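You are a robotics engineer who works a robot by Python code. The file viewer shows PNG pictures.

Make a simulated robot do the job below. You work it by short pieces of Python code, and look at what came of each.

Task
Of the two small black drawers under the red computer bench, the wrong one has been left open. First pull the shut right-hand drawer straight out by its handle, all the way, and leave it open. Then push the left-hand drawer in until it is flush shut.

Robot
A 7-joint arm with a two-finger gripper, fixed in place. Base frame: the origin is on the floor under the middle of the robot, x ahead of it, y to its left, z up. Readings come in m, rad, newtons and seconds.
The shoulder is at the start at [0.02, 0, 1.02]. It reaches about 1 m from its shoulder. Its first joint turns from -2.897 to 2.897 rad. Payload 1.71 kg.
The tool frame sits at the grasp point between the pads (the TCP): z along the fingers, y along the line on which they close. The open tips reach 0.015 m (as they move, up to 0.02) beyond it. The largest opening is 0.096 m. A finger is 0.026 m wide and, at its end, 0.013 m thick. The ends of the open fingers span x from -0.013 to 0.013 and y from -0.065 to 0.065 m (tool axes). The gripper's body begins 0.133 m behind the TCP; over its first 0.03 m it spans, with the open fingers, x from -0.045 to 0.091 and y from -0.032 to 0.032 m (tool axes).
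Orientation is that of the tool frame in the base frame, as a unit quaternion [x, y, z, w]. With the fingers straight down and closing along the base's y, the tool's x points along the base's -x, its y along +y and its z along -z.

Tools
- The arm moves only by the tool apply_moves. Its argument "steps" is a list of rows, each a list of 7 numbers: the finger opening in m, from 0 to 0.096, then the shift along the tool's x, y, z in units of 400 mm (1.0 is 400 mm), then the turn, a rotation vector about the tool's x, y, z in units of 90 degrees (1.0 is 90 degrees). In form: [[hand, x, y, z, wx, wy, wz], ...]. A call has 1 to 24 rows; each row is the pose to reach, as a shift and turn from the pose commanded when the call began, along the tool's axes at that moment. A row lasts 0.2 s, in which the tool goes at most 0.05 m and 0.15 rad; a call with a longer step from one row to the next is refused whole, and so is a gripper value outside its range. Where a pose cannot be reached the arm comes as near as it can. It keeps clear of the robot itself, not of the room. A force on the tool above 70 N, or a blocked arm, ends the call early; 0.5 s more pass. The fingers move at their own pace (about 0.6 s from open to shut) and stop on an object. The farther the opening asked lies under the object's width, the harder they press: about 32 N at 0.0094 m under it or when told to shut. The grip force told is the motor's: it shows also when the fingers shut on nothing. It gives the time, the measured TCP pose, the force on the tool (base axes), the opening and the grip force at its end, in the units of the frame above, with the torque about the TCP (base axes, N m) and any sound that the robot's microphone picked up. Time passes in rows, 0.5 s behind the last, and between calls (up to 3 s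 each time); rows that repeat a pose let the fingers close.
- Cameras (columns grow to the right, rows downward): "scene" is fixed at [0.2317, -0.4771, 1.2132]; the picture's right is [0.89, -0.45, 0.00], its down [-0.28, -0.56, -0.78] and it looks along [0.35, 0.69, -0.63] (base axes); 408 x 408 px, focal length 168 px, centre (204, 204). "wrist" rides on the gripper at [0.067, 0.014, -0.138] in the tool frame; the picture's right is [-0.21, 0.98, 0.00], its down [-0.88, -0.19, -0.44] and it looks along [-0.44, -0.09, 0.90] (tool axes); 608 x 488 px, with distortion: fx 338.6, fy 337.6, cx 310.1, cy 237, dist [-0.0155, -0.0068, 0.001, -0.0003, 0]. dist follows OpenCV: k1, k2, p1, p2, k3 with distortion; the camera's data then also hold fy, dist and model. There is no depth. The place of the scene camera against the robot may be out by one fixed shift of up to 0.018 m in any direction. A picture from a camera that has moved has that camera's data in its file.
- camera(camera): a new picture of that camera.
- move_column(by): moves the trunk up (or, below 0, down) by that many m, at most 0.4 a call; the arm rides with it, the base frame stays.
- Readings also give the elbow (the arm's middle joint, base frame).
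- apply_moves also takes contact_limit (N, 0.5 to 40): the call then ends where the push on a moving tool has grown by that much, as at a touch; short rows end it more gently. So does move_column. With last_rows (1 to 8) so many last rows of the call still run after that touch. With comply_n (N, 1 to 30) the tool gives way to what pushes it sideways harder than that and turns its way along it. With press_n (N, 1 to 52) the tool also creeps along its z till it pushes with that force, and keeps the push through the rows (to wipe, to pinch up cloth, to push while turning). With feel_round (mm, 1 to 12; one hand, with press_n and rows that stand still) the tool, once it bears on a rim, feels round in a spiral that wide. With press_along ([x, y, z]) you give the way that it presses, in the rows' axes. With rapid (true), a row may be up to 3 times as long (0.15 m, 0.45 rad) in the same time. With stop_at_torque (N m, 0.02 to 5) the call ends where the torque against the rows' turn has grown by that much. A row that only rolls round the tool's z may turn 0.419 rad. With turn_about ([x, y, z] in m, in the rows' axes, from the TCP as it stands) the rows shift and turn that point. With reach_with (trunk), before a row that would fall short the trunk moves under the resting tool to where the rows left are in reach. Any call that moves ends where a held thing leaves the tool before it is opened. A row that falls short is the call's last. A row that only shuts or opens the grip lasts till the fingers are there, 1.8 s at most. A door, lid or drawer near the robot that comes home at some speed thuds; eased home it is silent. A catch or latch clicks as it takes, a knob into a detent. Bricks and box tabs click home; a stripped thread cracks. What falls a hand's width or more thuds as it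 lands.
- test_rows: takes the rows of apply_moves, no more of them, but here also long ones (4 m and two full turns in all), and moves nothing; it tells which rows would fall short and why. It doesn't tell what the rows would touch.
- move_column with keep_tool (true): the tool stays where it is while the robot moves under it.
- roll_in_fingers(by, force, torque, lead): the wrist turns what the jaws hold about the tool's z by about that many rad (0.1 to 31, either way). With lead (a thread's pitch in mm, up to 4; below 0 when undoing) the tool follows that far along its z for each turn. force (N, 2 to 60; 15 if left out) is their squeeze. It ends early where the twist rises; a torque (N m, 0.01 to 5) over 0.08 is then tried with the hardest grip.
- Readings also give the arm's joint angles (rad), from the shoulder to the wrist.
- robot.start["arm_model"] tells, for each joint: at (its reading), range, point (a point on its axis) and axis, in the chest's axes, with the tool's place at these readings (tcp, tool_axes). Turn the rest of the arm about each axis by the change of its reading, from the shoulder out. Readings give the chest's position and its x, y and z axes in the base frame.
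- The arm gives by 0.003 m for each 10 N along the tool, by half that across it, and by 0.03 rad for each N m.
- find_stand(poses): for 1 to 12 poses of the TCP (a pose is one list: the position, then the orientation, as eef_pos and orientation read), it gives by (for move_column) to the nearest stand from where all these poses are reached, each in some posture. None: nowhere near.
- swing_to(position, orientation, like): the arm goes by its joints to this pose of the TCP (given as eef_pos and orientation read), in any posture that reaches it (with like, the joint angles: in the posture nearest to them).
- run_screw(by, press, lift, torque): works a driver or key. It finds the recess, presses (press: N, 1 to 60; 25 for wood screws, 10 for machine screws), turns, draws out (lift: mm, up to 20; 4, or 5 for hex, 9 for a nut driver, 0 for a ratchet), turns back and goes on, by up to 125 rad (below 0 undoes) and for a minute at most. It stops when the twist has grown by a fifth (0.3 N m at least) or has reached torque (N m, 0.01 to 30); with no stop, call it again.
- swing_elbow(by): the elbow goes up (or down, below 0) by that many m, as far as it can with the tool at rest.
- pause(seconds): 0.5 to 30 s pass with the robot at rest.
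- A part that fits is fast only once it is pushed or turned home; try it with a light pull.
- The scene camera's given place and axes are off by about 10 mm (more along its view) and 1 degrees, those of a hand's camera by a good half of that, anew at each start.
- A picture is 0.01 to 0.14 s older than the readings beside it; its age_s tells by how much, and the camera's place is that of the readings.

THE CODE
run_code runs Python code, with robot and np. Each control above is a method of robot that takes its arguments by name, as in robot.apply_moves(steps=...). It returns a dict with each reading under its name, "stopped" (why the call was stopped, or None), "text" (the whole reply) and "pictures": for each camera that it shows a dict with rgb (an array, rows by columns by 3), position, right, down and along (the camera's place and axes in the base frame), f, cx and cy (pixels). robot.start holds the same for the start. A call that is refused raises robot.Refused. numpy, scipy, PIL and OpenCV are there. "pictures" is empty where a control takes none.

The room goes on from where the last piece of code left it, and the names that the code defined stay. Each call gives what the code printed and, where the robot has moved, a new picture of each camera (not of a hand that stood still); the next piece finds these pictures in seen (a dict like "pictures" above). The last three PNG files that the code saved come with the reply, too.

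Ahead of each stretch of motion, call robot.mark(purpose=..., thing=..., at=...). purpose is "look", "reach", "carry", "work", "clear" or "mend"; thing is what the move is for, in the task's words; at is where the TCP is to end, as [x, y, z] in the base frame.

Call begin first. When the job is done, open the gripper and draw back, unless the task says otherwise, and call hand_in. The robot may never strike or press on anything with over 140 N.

Request:
begin()

```text
The code runs in /workdir/runs/start0.
t: 0.0
eef_pos: [0.361, 0.2726, 0.8064]
orientation: [0.0, 1.0, 0.001, -0.001]
wrist_force: [-0.3, 0.4, 0.0]
moment: [0.0, -0.04, 0.02]
finger_gap: 0.0962
grasp_force: 0.0
joint angles: [-0.625, 0.518, 0.087, 2.143, -0.112, 0.471, 0.801]
elbow: [0.2055, 0.1397, 1.3525]
trunk travel left (down, up): [-0.099, 0.287]
chest position: [0.0179, 0.0007, 1.019]
chest axes: [[0.9999, -0.0002, -0.0166], [0.0002, 1.0, 0.0], [0.0166, 0.0, 0.9999]]
at 0 s; pictures: scene, wrist
```

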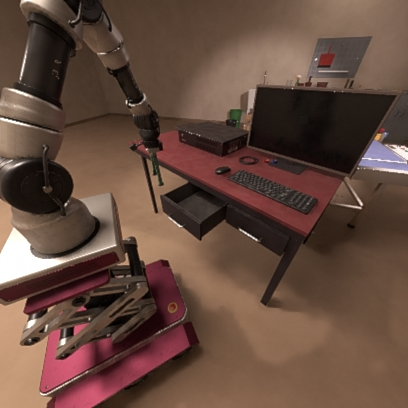

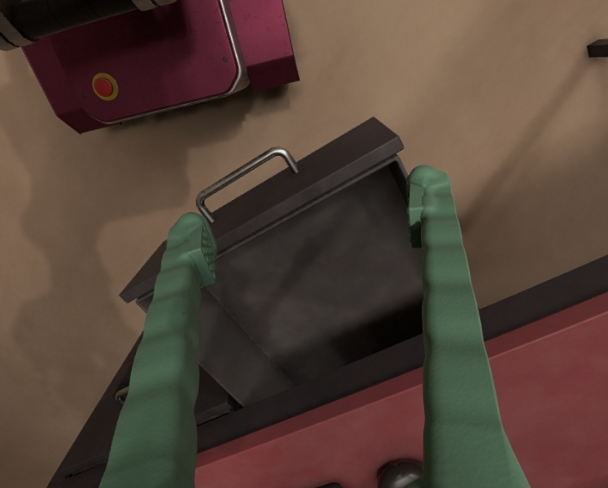

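```python
import numpy as np, cv2
from PIL import Image
s=robot.start
print(s.keys())
for k,v in s.items():
    if k not in('pictures',): print(k,v)
for c,p in s['pictures'].items():
    print(c,{k:v for k,v in p.items() if k!='rgb'})
sc=s['pictures']['scene']['rgb']; wr=s['pictures']['wrist']['rgb']
Image.fromarray(sc).resize((1224,1224),Image.LANCZOS).save('sc.png')
def crop(img,x0,y0,x1,y1,k,name,g=1.0):
    im=img[y0:y1,x0:x1]
    im=(255*(im/255.)**g).astype(np.uint8)
    Image.fromarray(im).resize(((x1-x0)*k,(y1-y0)*k),Image.BICUBIC).save(name)
crop(sc,140,160,300,280,8,'sc2.png',0.6)
crop(wr,0,0,608,488,2,'wr.png',0.6)
```

```text
dict_keys(['stopped', 'text', 't', 'eef_pos', 'orientation', 'wrist_force', 'moment', 'finger_gap', 'grasp_force', 'joint angles', 'elbow', 'trunk travel left (down, up)', 'chest position', 'chest axes', 'pictures', 'arm_model'])
stopped None
text t: 0.0
eef_pos: [0.361, 0.2726, 0.8064]
orientation: [0.0, 1.0, 0.001, -0.001]
wrist_force: [-0.3, 0.4, 0.0]
moment: [0.0, -0.04, 0.02]
finger_gap: 0.0962
grasp_force: 0.0
joint angles: [-0.625, 0.518, 0.087, 2.143, -0.112, 0.471, 0.801]
elbow: [0.2055, 0.1397, 1.3525]
trunk travel left (down, up): [-0.099, 0.287]
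chest position: [0.0179, 0.0007, 1.019]
chest axes: [[0.9999, -0.0002, -0.0166], [0.0002, 1.0, 0.0], [0.0166, 0.0, 0.9999]]
t 0.0
eef_pos [0.361, 0.2726, 0.8064]
orientation [0.0, 1.0, 0.001, -0.001]
wrist_force [-0.3, 0.4, 0.0]
moment [0.0, -0.04, 0.02]
finger_gap 0.0962
grasp_force 0.0
joint angles [-0.625, 0.518, 0.087, 2.143, -0.112, 0.471, 0.801]
elbow [0.2055, 0.1397, 1.3525]
trunk travel left (down, up) [-0.099, 0.287]
chest position [0.0179, 0.0007, 1.019]
chest axes [[0.9999, -0.0002, -0.0166], [0.0002, 1.0, 0.0], [0.0166, 0.0, 0.9999]]
arm_model {'at': [-0.625, 0.51819, 0.08692, 2.14292, -0.1124, 0.47159, 0.80076], 'range': [[-2.86234, 2.86234], [-1.46608, 2.05949], [-2.56563, 2.56563], [0.03491, 2.56563], [-2.86234, 2.86234], [-2.00713, 2.00713], [-3.00197, 3.00197]], 'point': [[0.0059, 0.0, -0.1689], [0.0031, 0.0, 0.0005], [0.0498, 0.035, 0.1062], [0.1844, 0.1388, 0.3342], [0.2478, 0.1957, 0.2575], [0.3269, 0.2709, 0.0557], [0.3291, 0.2711, -0.0143]], 'axis': [[0.0166, 0.0, -0.9999], [-0.585, 0.811, -0.0097], [0.3873, 0.2898, 0.8752], [-0.6447, 0.7638, 0.0324], [0.3444, 0.328, -0.8797], [-0.7172, 0.6966, -0.0211], [0.0316, 0.0023, -0.9995]], 'slides': [False, False, False, False, False, False, False], 'tcp': [0.335, 0.2715, -0.2012], 'tool_axes': [[-0.9995, 0.0006, -0.0316], [0.0005, 1.0, 0.0023], [0.0316, 0.0023, -0.9995]]}
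scene {'position': array([ 0.2317, -0.4771,  1.2132]), 'right': array([ 0.8906, -0.4548,  0.    ]), 'down': array([-0.2847, -0.5574, -0.7799]), 'along': array([ 0.3547,  0.6946, -0.6259]), 'f': 168.3, 'cx': 204.0, 'cy': 204.0, 'age_s': 0.119}
wrist {'position': array([0.2946, 0.2858, 0.9434]), 'right': array([0.2065, 0.9785, 0.0019]), 'down': array([ 0.8779, -0.1861,  0.4412]), 'along': array([ 0.4321, -0.0894, -0.8974]), 'f': 338.6, 'cx': 310.1, 'cy': 237.0, 'fy': 337.6, 'dist': array([-0.0155, -0.0068,  0.001 , -0.0003,  0.    ]), 'model': 'radial', 'age_s': 0.109}
at 0 s; pictures: sc.png, sc2.png, wr.png
```

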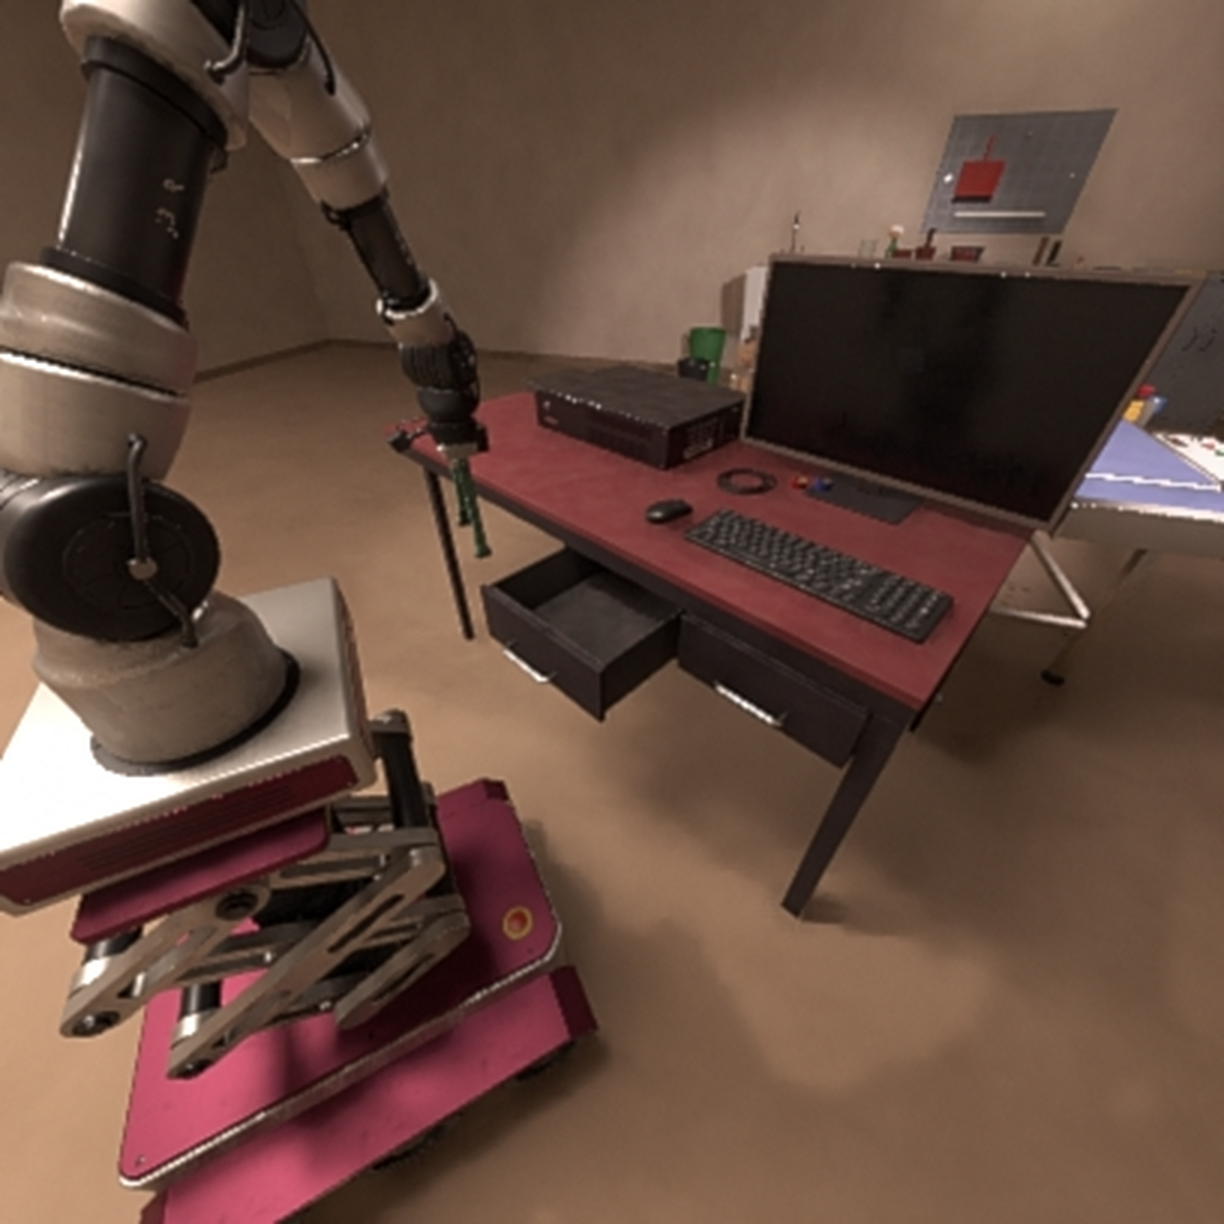

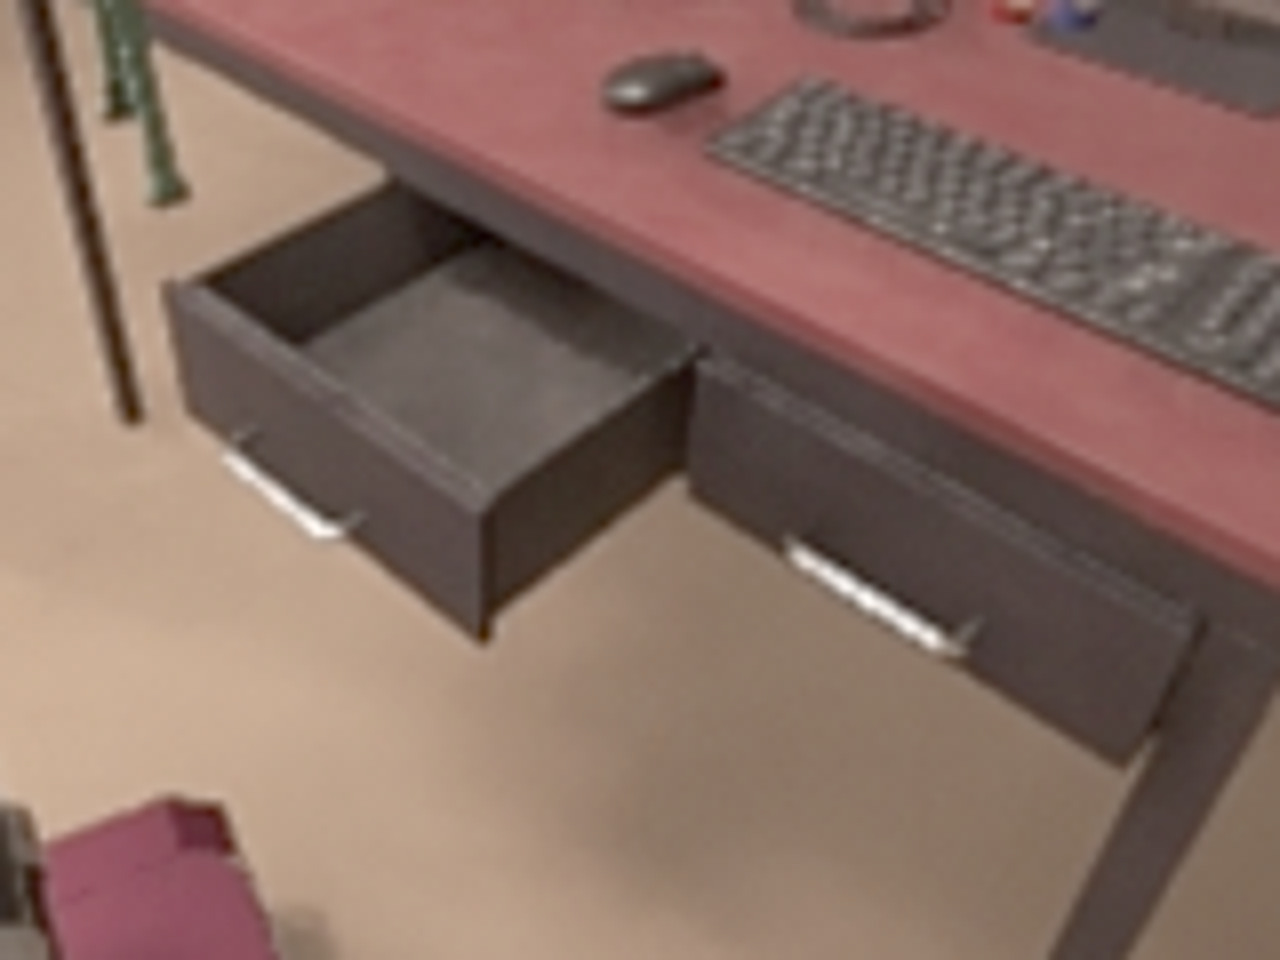

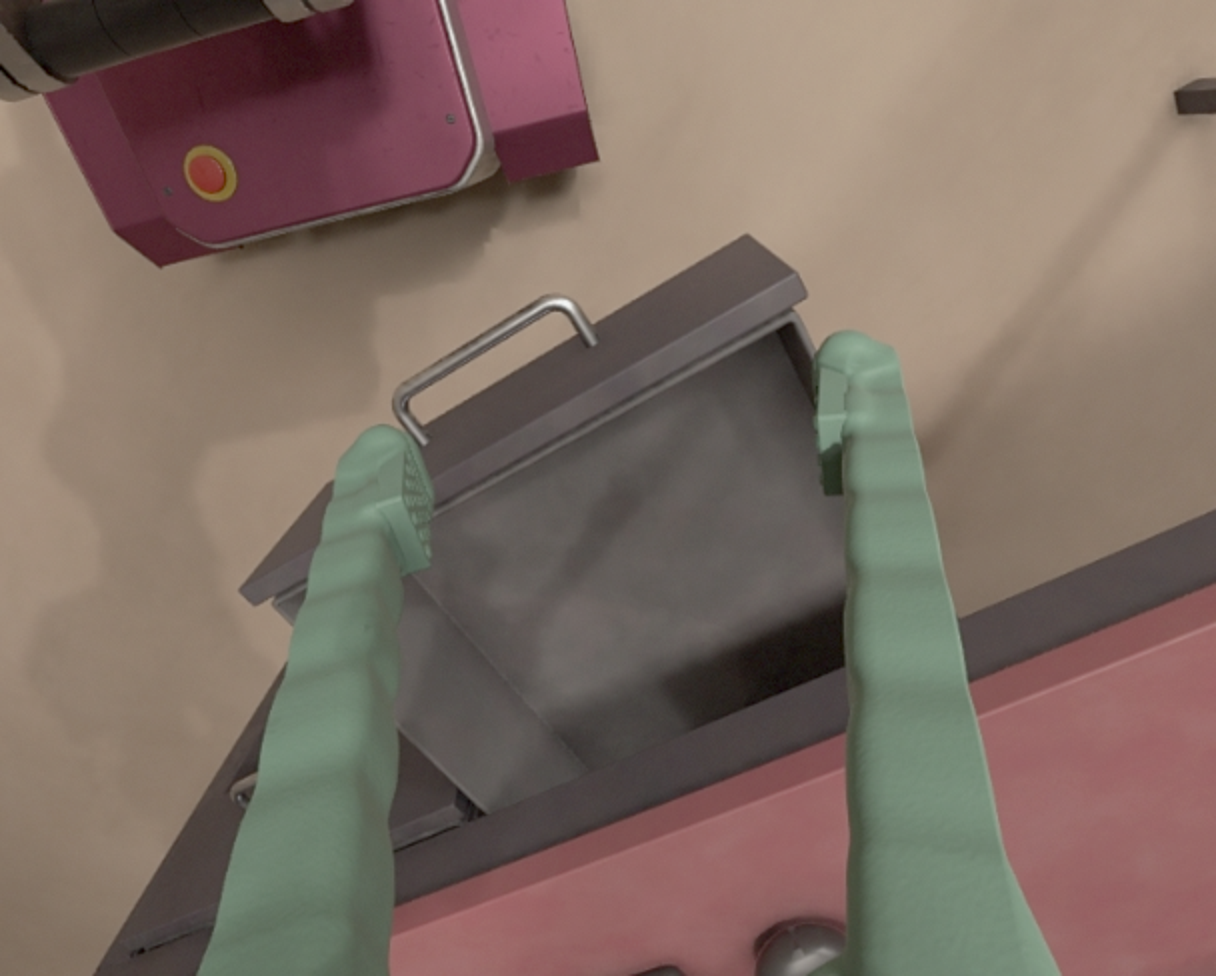

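```python
from scipy.spatial.transform import Rotation as Rot, Slerp
np.set_printoptions(precision=4,suppress=True)
def ray(p,u,v):
    fy=p.get('fy',p['f'])
    if 'dist' in p:
        K=np.array([[p['f'],0,p['cx']],[0,fy,p['cy']],[0,0,1]])
        x,y=cv2.undistortPoints(np.array([[[u,v]]],float),K,np.array(p['dist']))[0,0]
    else: x=(u-p['cx'])/p['f']; y=(v-p['cy'])/fy
    d=x*np.array(p['right'])+y*np.array(p['down'])+np.array(p['along'])
    return np.array(p['position']),d/np.linalg.norm(d)
def proj(p,X):
    X=np.atleast_2d(X)-np.array(p['position'])
    c=np.stack([X@p['right'],X@p['down'],X@p['along']],1)
    K=np.array([[p['f'],0,p['cx']],[0,p.get('fy',p['f']),p['cy']],[0,0,1]])
    return cv2.projectPoints(c,np.zeros(3),np.zeros(3),K,np.array(p.get('dist',np.zeros(5))))[0][:,0]
def tri(rs):
    A=np.zeros((3,3));b=np.zeros(3)
    for o,d in rs:
        M=np.eye(3)-np.outer(d,d);A+=M;b+=M@o
    X=np.linalg.solve(A,b)
    return X,[np.linalg.norm(np.cross(X-o,d)) for o,d in rs]
def onz(r,z):
    o,d=r;return o+d*(z-o[2])/d[2]
S0=s['pictures']['scene'];W0=s['pictures']['wrist']
sp=lambda u,v:(140+u/8,160+v/8)
wp=lambda u,v:(u/2,v/2)
F={'TL':((168,283),(797,273)),'BL':((188,412),(748,234)),'TR':((480,515),(240,590)),'hbL':((250,433),(592,342)),'hbR':((357,516),(422,440)),'hL':((220,452),(560,296)),'hR':((335,538),(394,398)),'mouse':((660,75),(800,950))}
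for k,(a,b) in F.items():
    print(k,*tri([ray(S0,*sp(*a)),ray(W0,*wp(*b))]))
print('estop',tri([ray(S0,517/3,921/3),ray(W0,*wp(208,173))]))
crop(wr,100,100,420,320,4,'a.png',0.6)
crop(wr,20,320,280,488,5,'b.png',0.5)
crop(sc,215,195,305,265,14,'c.png',0.6)
```

```text
TL [0.3672 0.3532 0.6327] [np.float64(0.00483995337476547), np.float64(0.0048399533747653985)]
BL [0.3637 0.3526 0.5093] [np.float64(0.004019052272720815), np.float64(0.00401905227272077)]
TR [0.4703 0.0336 0.636 ] [np.float64(0.0010009165426539597), np.float64(0.0010009165426540566)]
hbL [0.3916 0.2494 0.5613] [np.float64(0.000717593630090898), np.float64(0.0007175936300908689)]
hbR [0.4285 0.1347 0.564 ] [np.float64(0.0009270924873259653), np.float64(0.0009270924873259485)]
hL [0.3641 0.2379 0.5627] [np.float64(0.0011848216504832937), np.float64(0.0011848216504832048)]
hR [0.4048 0.1253 0.5599] [np.float64(0.003336030175974099), np.float64(0.0033360301759740277)]
mouse [0.7545 0.3058 0.7185] [np.float64(0.01470285522639477), np.float64(0.01470285522639461)]
estop (array([ 0.24  , -0.0955,  0.2552]), [np.float64(0.002888069964867788), np.float64(0.002888069964867749)])
at 0 s; pictures: a.png, b.png, c.png
```

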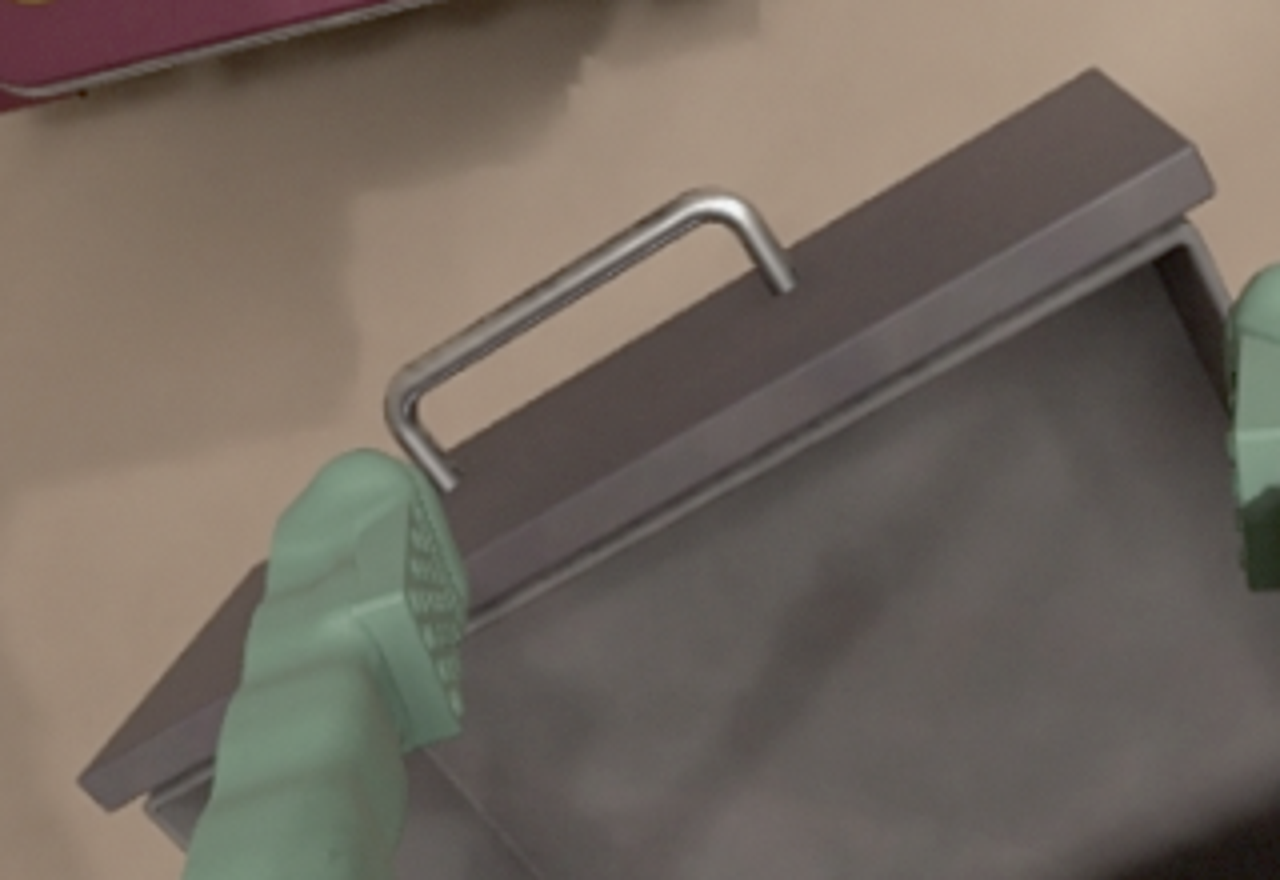

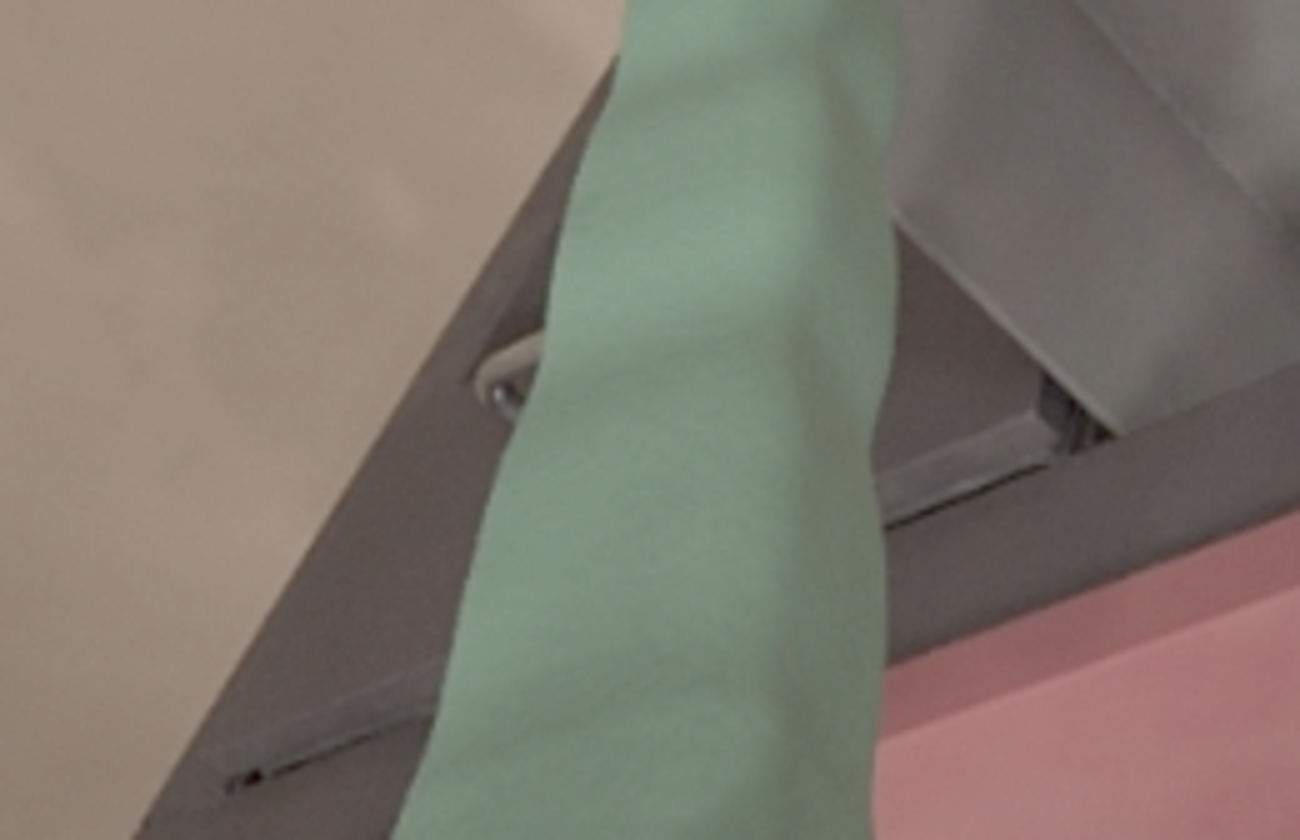

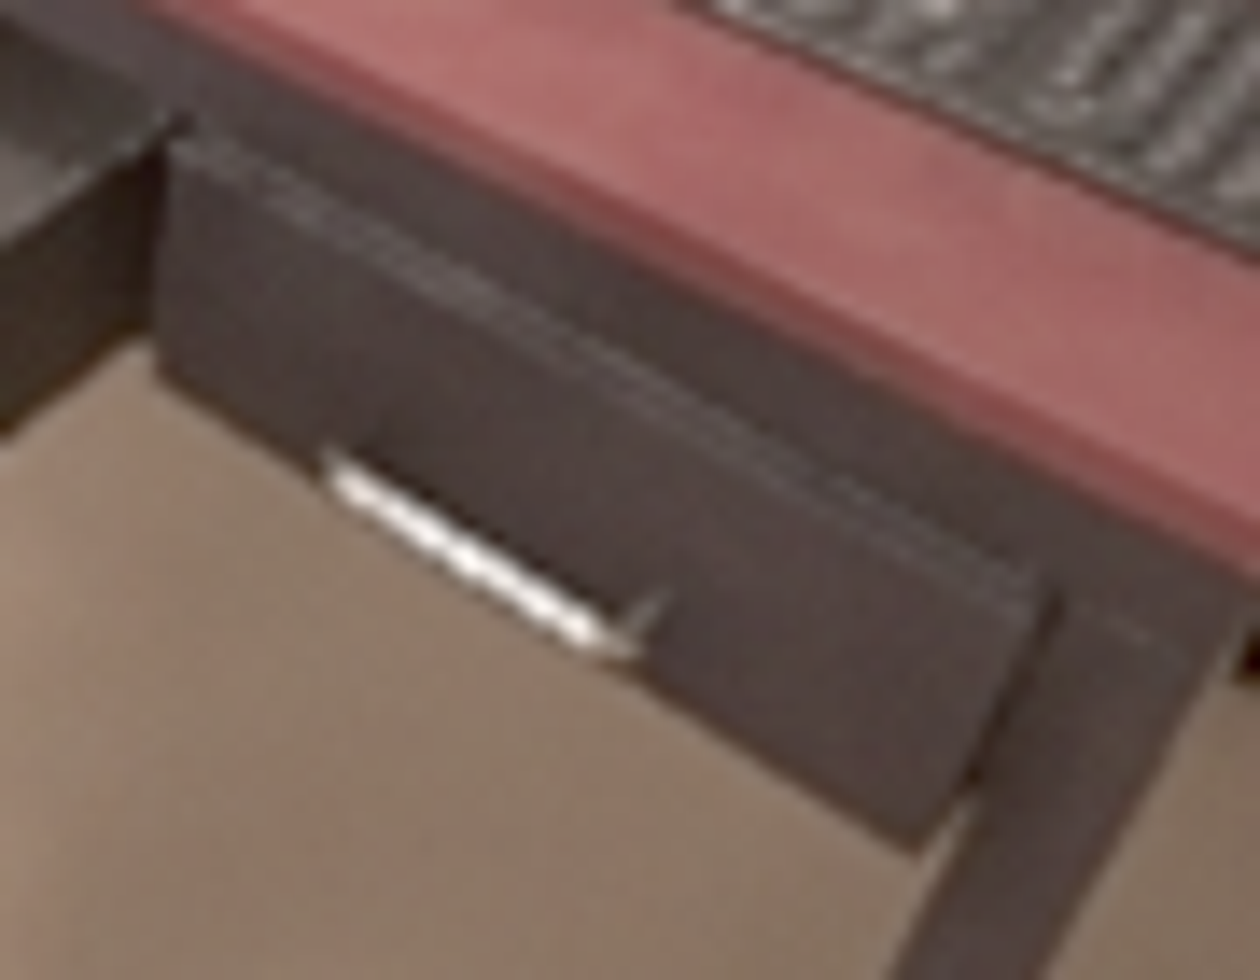

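```python
for k,a,b in [('R TL',(227,205.7),(227.4,403)),('R TR',(288,239.3),(61,473.6)),('R hR',(215+630/14,195+655/14),(20+485/5,320+380/5))]:
    print(k,*tri([ray(S0,*a),ray(W0,*b)]))
for k,a in [('barL',(215+335/14,195+472/14)),('barR',(215+600/14,195+637/14)),('postR',(215+665/14,195+598/14))]:
    print(k,onz(ray(S0,*a),0.562))
for k,a in [('TL',(227.4,403)),('TR',(61,473.6)),('lTL',(100+1192/4,100+143/4)),('lTR',(100+78/4,100+782/4))]:
    print(k,onz(ray(W0,*a),0.634))
# table top edge
for z in (0.70,0.72,0.74):
    print(z,[onz(ray(W0,*a),z) for a in [(490,358),(606,313),(200,464)]],[onz(ray(S0,*a),z) for a in [(922/3,703/3),(700/3,580/3),(480/3,470/3)]])
print('leg foot',onz(ray(S0,790/3,912/3),0),onz(ray(S0,470/3,638/3),0),onz(ray(W0,588,50),0))
# robot platform
for z in (0.8,0.85):
    print(z,[onz(ray(S0,a[0]/3,a[1]/3),z) for a in [(333,578),(358,728),(0,865)]])
```

```text
R TL [0.6639 0.0949 0.635 ] [np.float64(0.00011130294768749529), np.float64(0.00011130294768752652)]
R TR [ 0.7727 -0.2206  0.6356] [np.float64(3.0166940674291992e-05), np.float64(3.01669406743735e-05)]
R hR [ 0.7113 -0.1344  0.5541] [np.float64(0.0028744306407951273), np.float64(0.0028744306407951143)]
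barL [ 0.6694 -0.0212  0.562 ]
barR [ 0.7051 -0.1264  0.562 ]
postR [ 0.7373 -0.1234  0.562 ]
TL [0.6652 0.0942 0.634 ]
TR [ 0.7751 -0.2232  0.634 ]
lTL [0.3612 0.3524 0.634 ]
lTR [0.4708 0.0314 0.634 ]
0.7 [array([0.5783, 0.4071, 0.7   ]), array([0.5446, 0.5121, 0.7   ]), array([0.6847, 0.0677, 0.7   ])] [array([ 0.801 , -0.2663,  0.7   ]), array([0.7017, 0.1021, 0.7   ]), array([0.4866, 0.7477, 0.7   ])]
0.72 [array([0.5549, 0.3971, 0.72  ]), array([0.524 , 0.4935, 0.72  ]), array([0.6527, 0.0856, 0.72  ])] [array([ 0.7788, -0.2745,  0.72  ]), array([0.6834, 0.0796, 0.72  ]), array([0.4767, 0.6999, 0.72  ])]
0.74 [array([0.5316, 0.3871, 0.74  ]), array([0.5035, 0.4749, 0.74  ]), array([0.6206, 0.1035, 0.74  ])] [array([ 0.7566, -0.2827,  0.74  ]), array([0.6651, 0.057 , 0.74  ]), array([0.4667, 0.6522, 0.74  ])]
leg foot [ 0.788  -0.2509  0.    ] [0.3948 0.9688 0.    ] [0.3821 0.9771 0.    ]
0.8 [array([0.1465, 0.2316, 0.8   ]), array([ 0.1502, -0.0689,  0.8   ]), array([-0.1209, -0.0843,  0.8   ])]
0.85 [array([0.1568, 0.1459, 0.85  ]), array([ 0.1601, -0.1183,  0.85  ]), array([-0.0782, -0.1318,  0.85  ])]
at 0 s; pictures: none, as the robot has not moved
```

```python
a=np.radians(19.0); n=np.array([np.cos(a),np.sin(a),0]); t=np.array([-np.sin(a),np.cos(a),0]); up=np.array([0,0,1.])
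B=lambda N,T,Z:N*n+T*t+Z*up
toB=lambda X:np.array([np.dot(X,n),np.dot(X,t),X[2]])
for k,(u,v) in {'postL':(787,280),'postR':(455,482),'bar1':(660,228),'bar2':(450,358),'barTop':(555,279),'barBot':(568,303)}.items():
    print(k,toB(onz(ray(W0,100+u/4,100+v/4),0.562)))
print('crossbar',tri([ray(S0,390/3,722/3),ray(W0,150,-5)]),tri([ray(S0,412/3,850/3),ray(W0,10,28)]))
def Rt(pitch,yaw=0):
    th=np.radians(pitch); z=np.cos(th)*n-np.sin(th)*up; x=t; y=np.cross(z,x)
    return Rot.from_euler('z',yaw,degrees=True)*Rot.from_matrix(np.stack([x,y,z],1))
cur={'p':np.array(s['eef_pos']),'R':Rot.from_quat(s['orientation'])}
def rows(poses):
    out=[]
    for g,p,R in poses:
        d=cur['R'].inv().apply(p-cur['p'])/0.4
        w=(cur['R'].inv()*R).as_rotvec()/(np.pi/2)
        out.append([float(g),*map(float,d),*map(float,w)])
    return out
for pitch in (25,35,45):
    R=Rt(pitch); H=B(0.626,-0.294,0.562); z=R.apply([0,0,1])
    P=[(0.04,B(0.48,-0.2,0.74),Rt(pitch+10)),(0.04,H-0.08*z,R),(0.03,H,R)]+[(0,H-d*n,R) for d in (0.1,0.2,0.25,0.3,0.35,0.4)]
    print(pitch,robot.test_rows(steps=rows(P))['text'])
for pitch in (45,55,65):
    R=Rt(pitch)
    P=[(0,B(0.41,0.046,0.70),R)]+[(0,B(N,0.046,0.605),R) for N in (0.41,0.44,0.5,0.58,0.65)]
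    print('push',pitch,robot.test_rows(steps=rows(P))['text'])
```

```text
postL [0.4515 0.1095 0.562 ]
postR [ 0.4526 -0.0111  0.562 ]
bar1 [0.4204 0.0868 0.562 ]
bar2 [0.4203 0.0123 0.562 ]
barTop [0.417  0.0528 0.562 ]
barBot [0.4247 0.0518 0.562 ]
crossbar (array([0.1735, 0.1524, 0.558 ]), [np.float64(0.023239409342923595), np.float64(0.023239409342923605)]) (array([ 0.1553, -0.0407,  0.4982]), [np.float64(0.01878589117321017), np.float64(0.018785891173210167)])
25 every row is in reach
35 every row is in reach
45 every row is in reach
push 45 would fall short: row 1, 2 (row 1: joint 4 at its end (1 is at the shoulder); short by 0.057 m and 0.576 rad; another posture of the arm reaches the last pose; with reach_with the robot looks for a place from which the rows are in reach)
push 55 would fall short: row 1, 2 (row 1: joint 4 at its end (1 is at the shoulder); short by 0.034 m and 0.332 rad; another posture of the arm reaches the last pose; with reach_with the robot looks for a place from which the rows are in reach)
push 65 every row is in reach
at 0 s; pictures: scene, wrist
```

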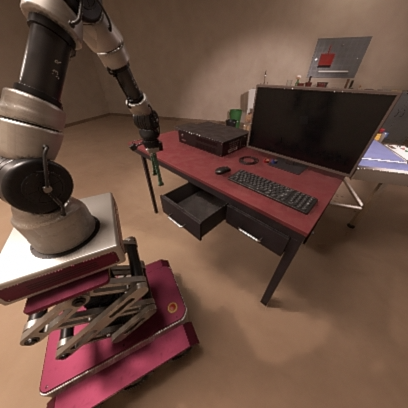

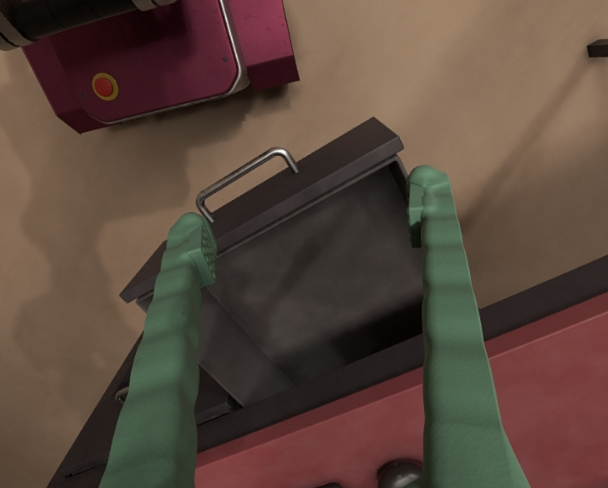

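```python
def bez(P,u):
    P=[np.array(p,float) for p in P]
    while len(P)>1: P=[(1-u)*a+u*b for a,b in zip(P[:-1],P[1:])]
    return P[0]
def ease(k,N,r=0.25):
    u=k/N; v=1/(1-r)
    if u<r: return v*u*u/(2*r)
    if u>1-r: return 1-v*(1-u)**2/(2*r)
    return v*(u-r/2)
def curve(P,R0,R1,g0,g1,N,rot_end=1.0):
    us=np.linspace(0,1,400); pts=np.array([bez(P,u) for u in us]); L=np.r_[0,np.cumsum(np.linalg.norm(np.diff(pts,axis=0),axis=1))]
    sl=Slerp([0,1],Rot.concatenate([R0,R1])); out=[]
    for k in range(1,N+1):
        e=ease(k,N); u=np.interp(e*L[-1],L,us)
        out.append((g0+(g1-g0)*min(1,e/0.8),bez(P,u),sl(min(1,e/rot_end))))
    return out
def check(P):
    p,R=cur['p'],cur['R'];m=[]
    for g,q,Q in P:
        m.append((np.linalg.norm(q-p),(R.inv()*Q).magnitude()));p,R=q,Q
    return np.max(m,0)
def go(P,**kw):
    r=robot.apply_moves(steps=rows(P),**kw)
    print(r['text'])
    if r['stopped'] or 'comply_n' in kw or 'press_n' in kw or np.linalg.norm(np.array(r['eef_pos'])-P[-1][1])>0.006:
        cur['p']=np.array(r['eef_pos']);cur['R']=Rot.from_quat(r['orientation'])
    else: cur['p']=P[-1][1];cur['R']=P[-1][2]
    print('bench coords',toB(np.array(r['eef_pos'])))
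    return r
Rg=Rt(35); zg=Rg.apply([0,0,1]); H=B(0.627,-0.294,0.562)
P=curve([cur['p'],B(0.46,-0.12,0.80),H-0.19*zg+0.03*up,H-0.08*zg],cur['R'],Rg,0.096,0.04,18,0.95)
print(check(P))
for g,p,R in P: print(round(g,3),toB(p),'cam',toB(p+R.apply([0.09,0.014,-0.138])),'wrist',p-0.257*R.apply([0,0,1]))
tr=robot.test_rows(steps=rows(P))['text'];print(tr)
if 'every row' in tr and check(P)[0]<0.05 and check(P)[1]<0.15:
    robot.mark(purpose='reach',thing='handle of the right-hand drawer',at=P[-1][1].tolist())
    r=go(P)
```

```text
[0.0397 0.1191]
0.095 [0.4306 0.1358 0.8063] cam [0.3496 0.1781 0.9441] wrist [0.3621 0.2663 1.0633]
0.094 [0.4321 0.1227 0.8058] cam [0.3494 0.1653 0.9426] wrist [0.3637 0.2489 1.0627]
0.091 [0.4346 0.1008 0.8047] cam [0.3492 0.144  0.9395] wrist [0.366  0.2202 1.0609]
0.087 [0.438  0.0701 0.8023] cam [0.3489 0.1147 0.9343] wrist [0.3685 0.1807 1.0567]
0.082 [0.4423 0.032  0.798 ] cam [0.349  0.0786 0.9263] wrist [0.3706 0.1328 1.0489]
0.077 [ 0.4468 -0.007   0.7918] cam [0.3496 0.0422 0.9162] wrist [0.3719 0.0853 1.0376]
0.071 [ 0.4516 -0.0457  0.7839] cam [0.3509 0.0068 0.9041] wrist [0.3725 0.0401 1.023 ]
0.066 [ 0.4568 -0.0838  0.774 ] cam [ 0.3533 -0.0277  0.8901] wrist [ 0.3729 -0.0025  1.0051]
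0.061 [ 0.4626 -0.1212  0.762 ] cam [ 0.3569 -0.0611  0.874 ] wrist [ 0.3735 -0.0422  0.9839]
0.056 [ 0.4695 -0.1576  0.7475] cam [ 0.3622 -0.0931  0.8555] wrist [ 0.3746 -0.0784  0.959 ]
0.051 [ 0.4777 -0.1925  0.7303] cam [ 0.3695 -0.1232  0.8344] wrist [ 0.3769 -0.1105  0.9305]
0.045 [ 0.4881 -0.225   0.7101] cam [ 0.3796 -0.1508  0.8104] wrist [ 0.3808 -0.1375  0.8981]
0.04 [ 0.5015 -0.2539  0.6864] cam [ 0.3935 -0.1746  0.7833] wrist [ 0.3872 -0.1578  0.8616]
0.04 [ 0.5186 -0.2763  0.6601] cam [ 0.4116 -0.1921  0.7538] wrist [ 0.3962 -0.1687  0.8224]
0.04 [ 0.5356 -0.2883  0.6373] cam [ 0.4299 -0.2     0.7288] wrist [ 0.4055 -0.1694  0.7891]
0.04 [ 0.5495 -0.2929  0.6208] cam [ 0.4445 -0.2029  0.7114] wrist [ 0.4159 -0.1666  0.7682]
0.04 [ 0.5584 -0.2939  0.6111] cam [ 0.4534 -0.2039  0.7017] wrist [ 0.4246 -0.1647  0.7585]
0.04 [ 0.5615 -0.294   0.6079] cam [ 0.4565 -0.204   0.6985] wrist [ 0.4275 -0.1637  0.7553]
every row is in reach
t: 4.7
eef_pos: [0.6255, -0.0965, 0.608]
orientation: [0.516, 0.722, 0.375, 0.269]
wrist_force: [0.2, -0.2, -0.5]
moment: [0.04, 0.0, 0.02]
finger_gap: 0.0398
grasp_force: 0.0
joint angles: [1.009, 1.51, 0.726, 1.892, -0.456, -0.531, 0.614]
elbow: [0.255, -0.3259, 1.0159]
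joints allow a turn about the tool's z of: [4.014, -5.934]
trunk travel left (down, up): [-0.099, 0.287]
chest position: [0.0179, 0.0006, 1.0187]
chest axes: [[0.9999, -0.0001, -0.0165], [0.0001, 1.0, 0.0], [0.0165, 0.0, 0.9999]]
bench coords [ 0.56   -0.2949  0.608 ]
at 5 s; pictures: scene, wrist
```

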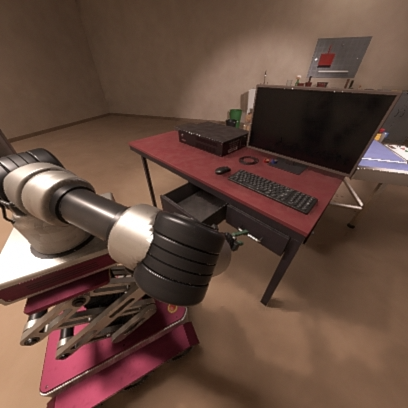

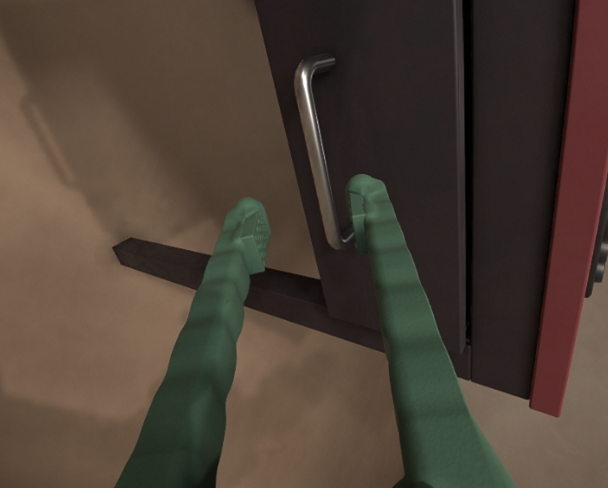

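```python
W1=seen['wrist'];S1=seen['scene']
def overlay(p,lines,name,box=None,k=3,g=0.6):
    img=p['rgb'];h,w=img.shape[:2]
    x0,y0,x1,y1=box or (0,0,w,h)
    im=(255*(img[y0:y1,x0:x1]/255.)**g).astype(np.uint8)
    im=cv2.resize(im,None,fx=k,fy=k,interpolation=cv2.INTER_CUBIC)
    for L in lines:
        L=np.array(L);pts=np.concatenate([np.linspace(a,b,12) for a,b in zip(L[:-1],L[1:])])
        uv=(proj(p,pts)-[x0,y0])*k
        cv2.polylines(im,[np.round(uv).astype(np.int32)],False,(255,255,0),1)
    Image.fromarray(im).save(name)
def drawer(N,T,Z=0.562):
    return [[B(N,T+.06,Z),B(N-.032,T+.06,Z),B(N-.032,T-.06,Z),B(N,T-.06,Z)],[B(N,T+.168,.634),B(N,T-.168,.634),B(N,T-.168,.505),B(N,T+.168,.505),B(N,T+.168,.634)]]
pm=np.array(r['eef_pos']);Rm=Rot.from_quat(r['orientation'])
fl=[[pm+Rm.apply([x,y,z]) for x,z in [(.013,-.015),(.013,.018),(-.013,.018),(-.013,-.015),(.013,-.015)]] for y in (-.02,.02)]
overlay(W1,drawer(0.659,-0.294)+fl,'a.png',(200,20,500,380),4)
crop(W1['rgb'],200,20,500,380,4,'b.png',0.6)
overlay(S1,drawer(0.659,-0.294)+fl,'c.png',(210,200,300,270),12)
```

```text
at 5 s; pictures: a.png, b.png, c.png
```

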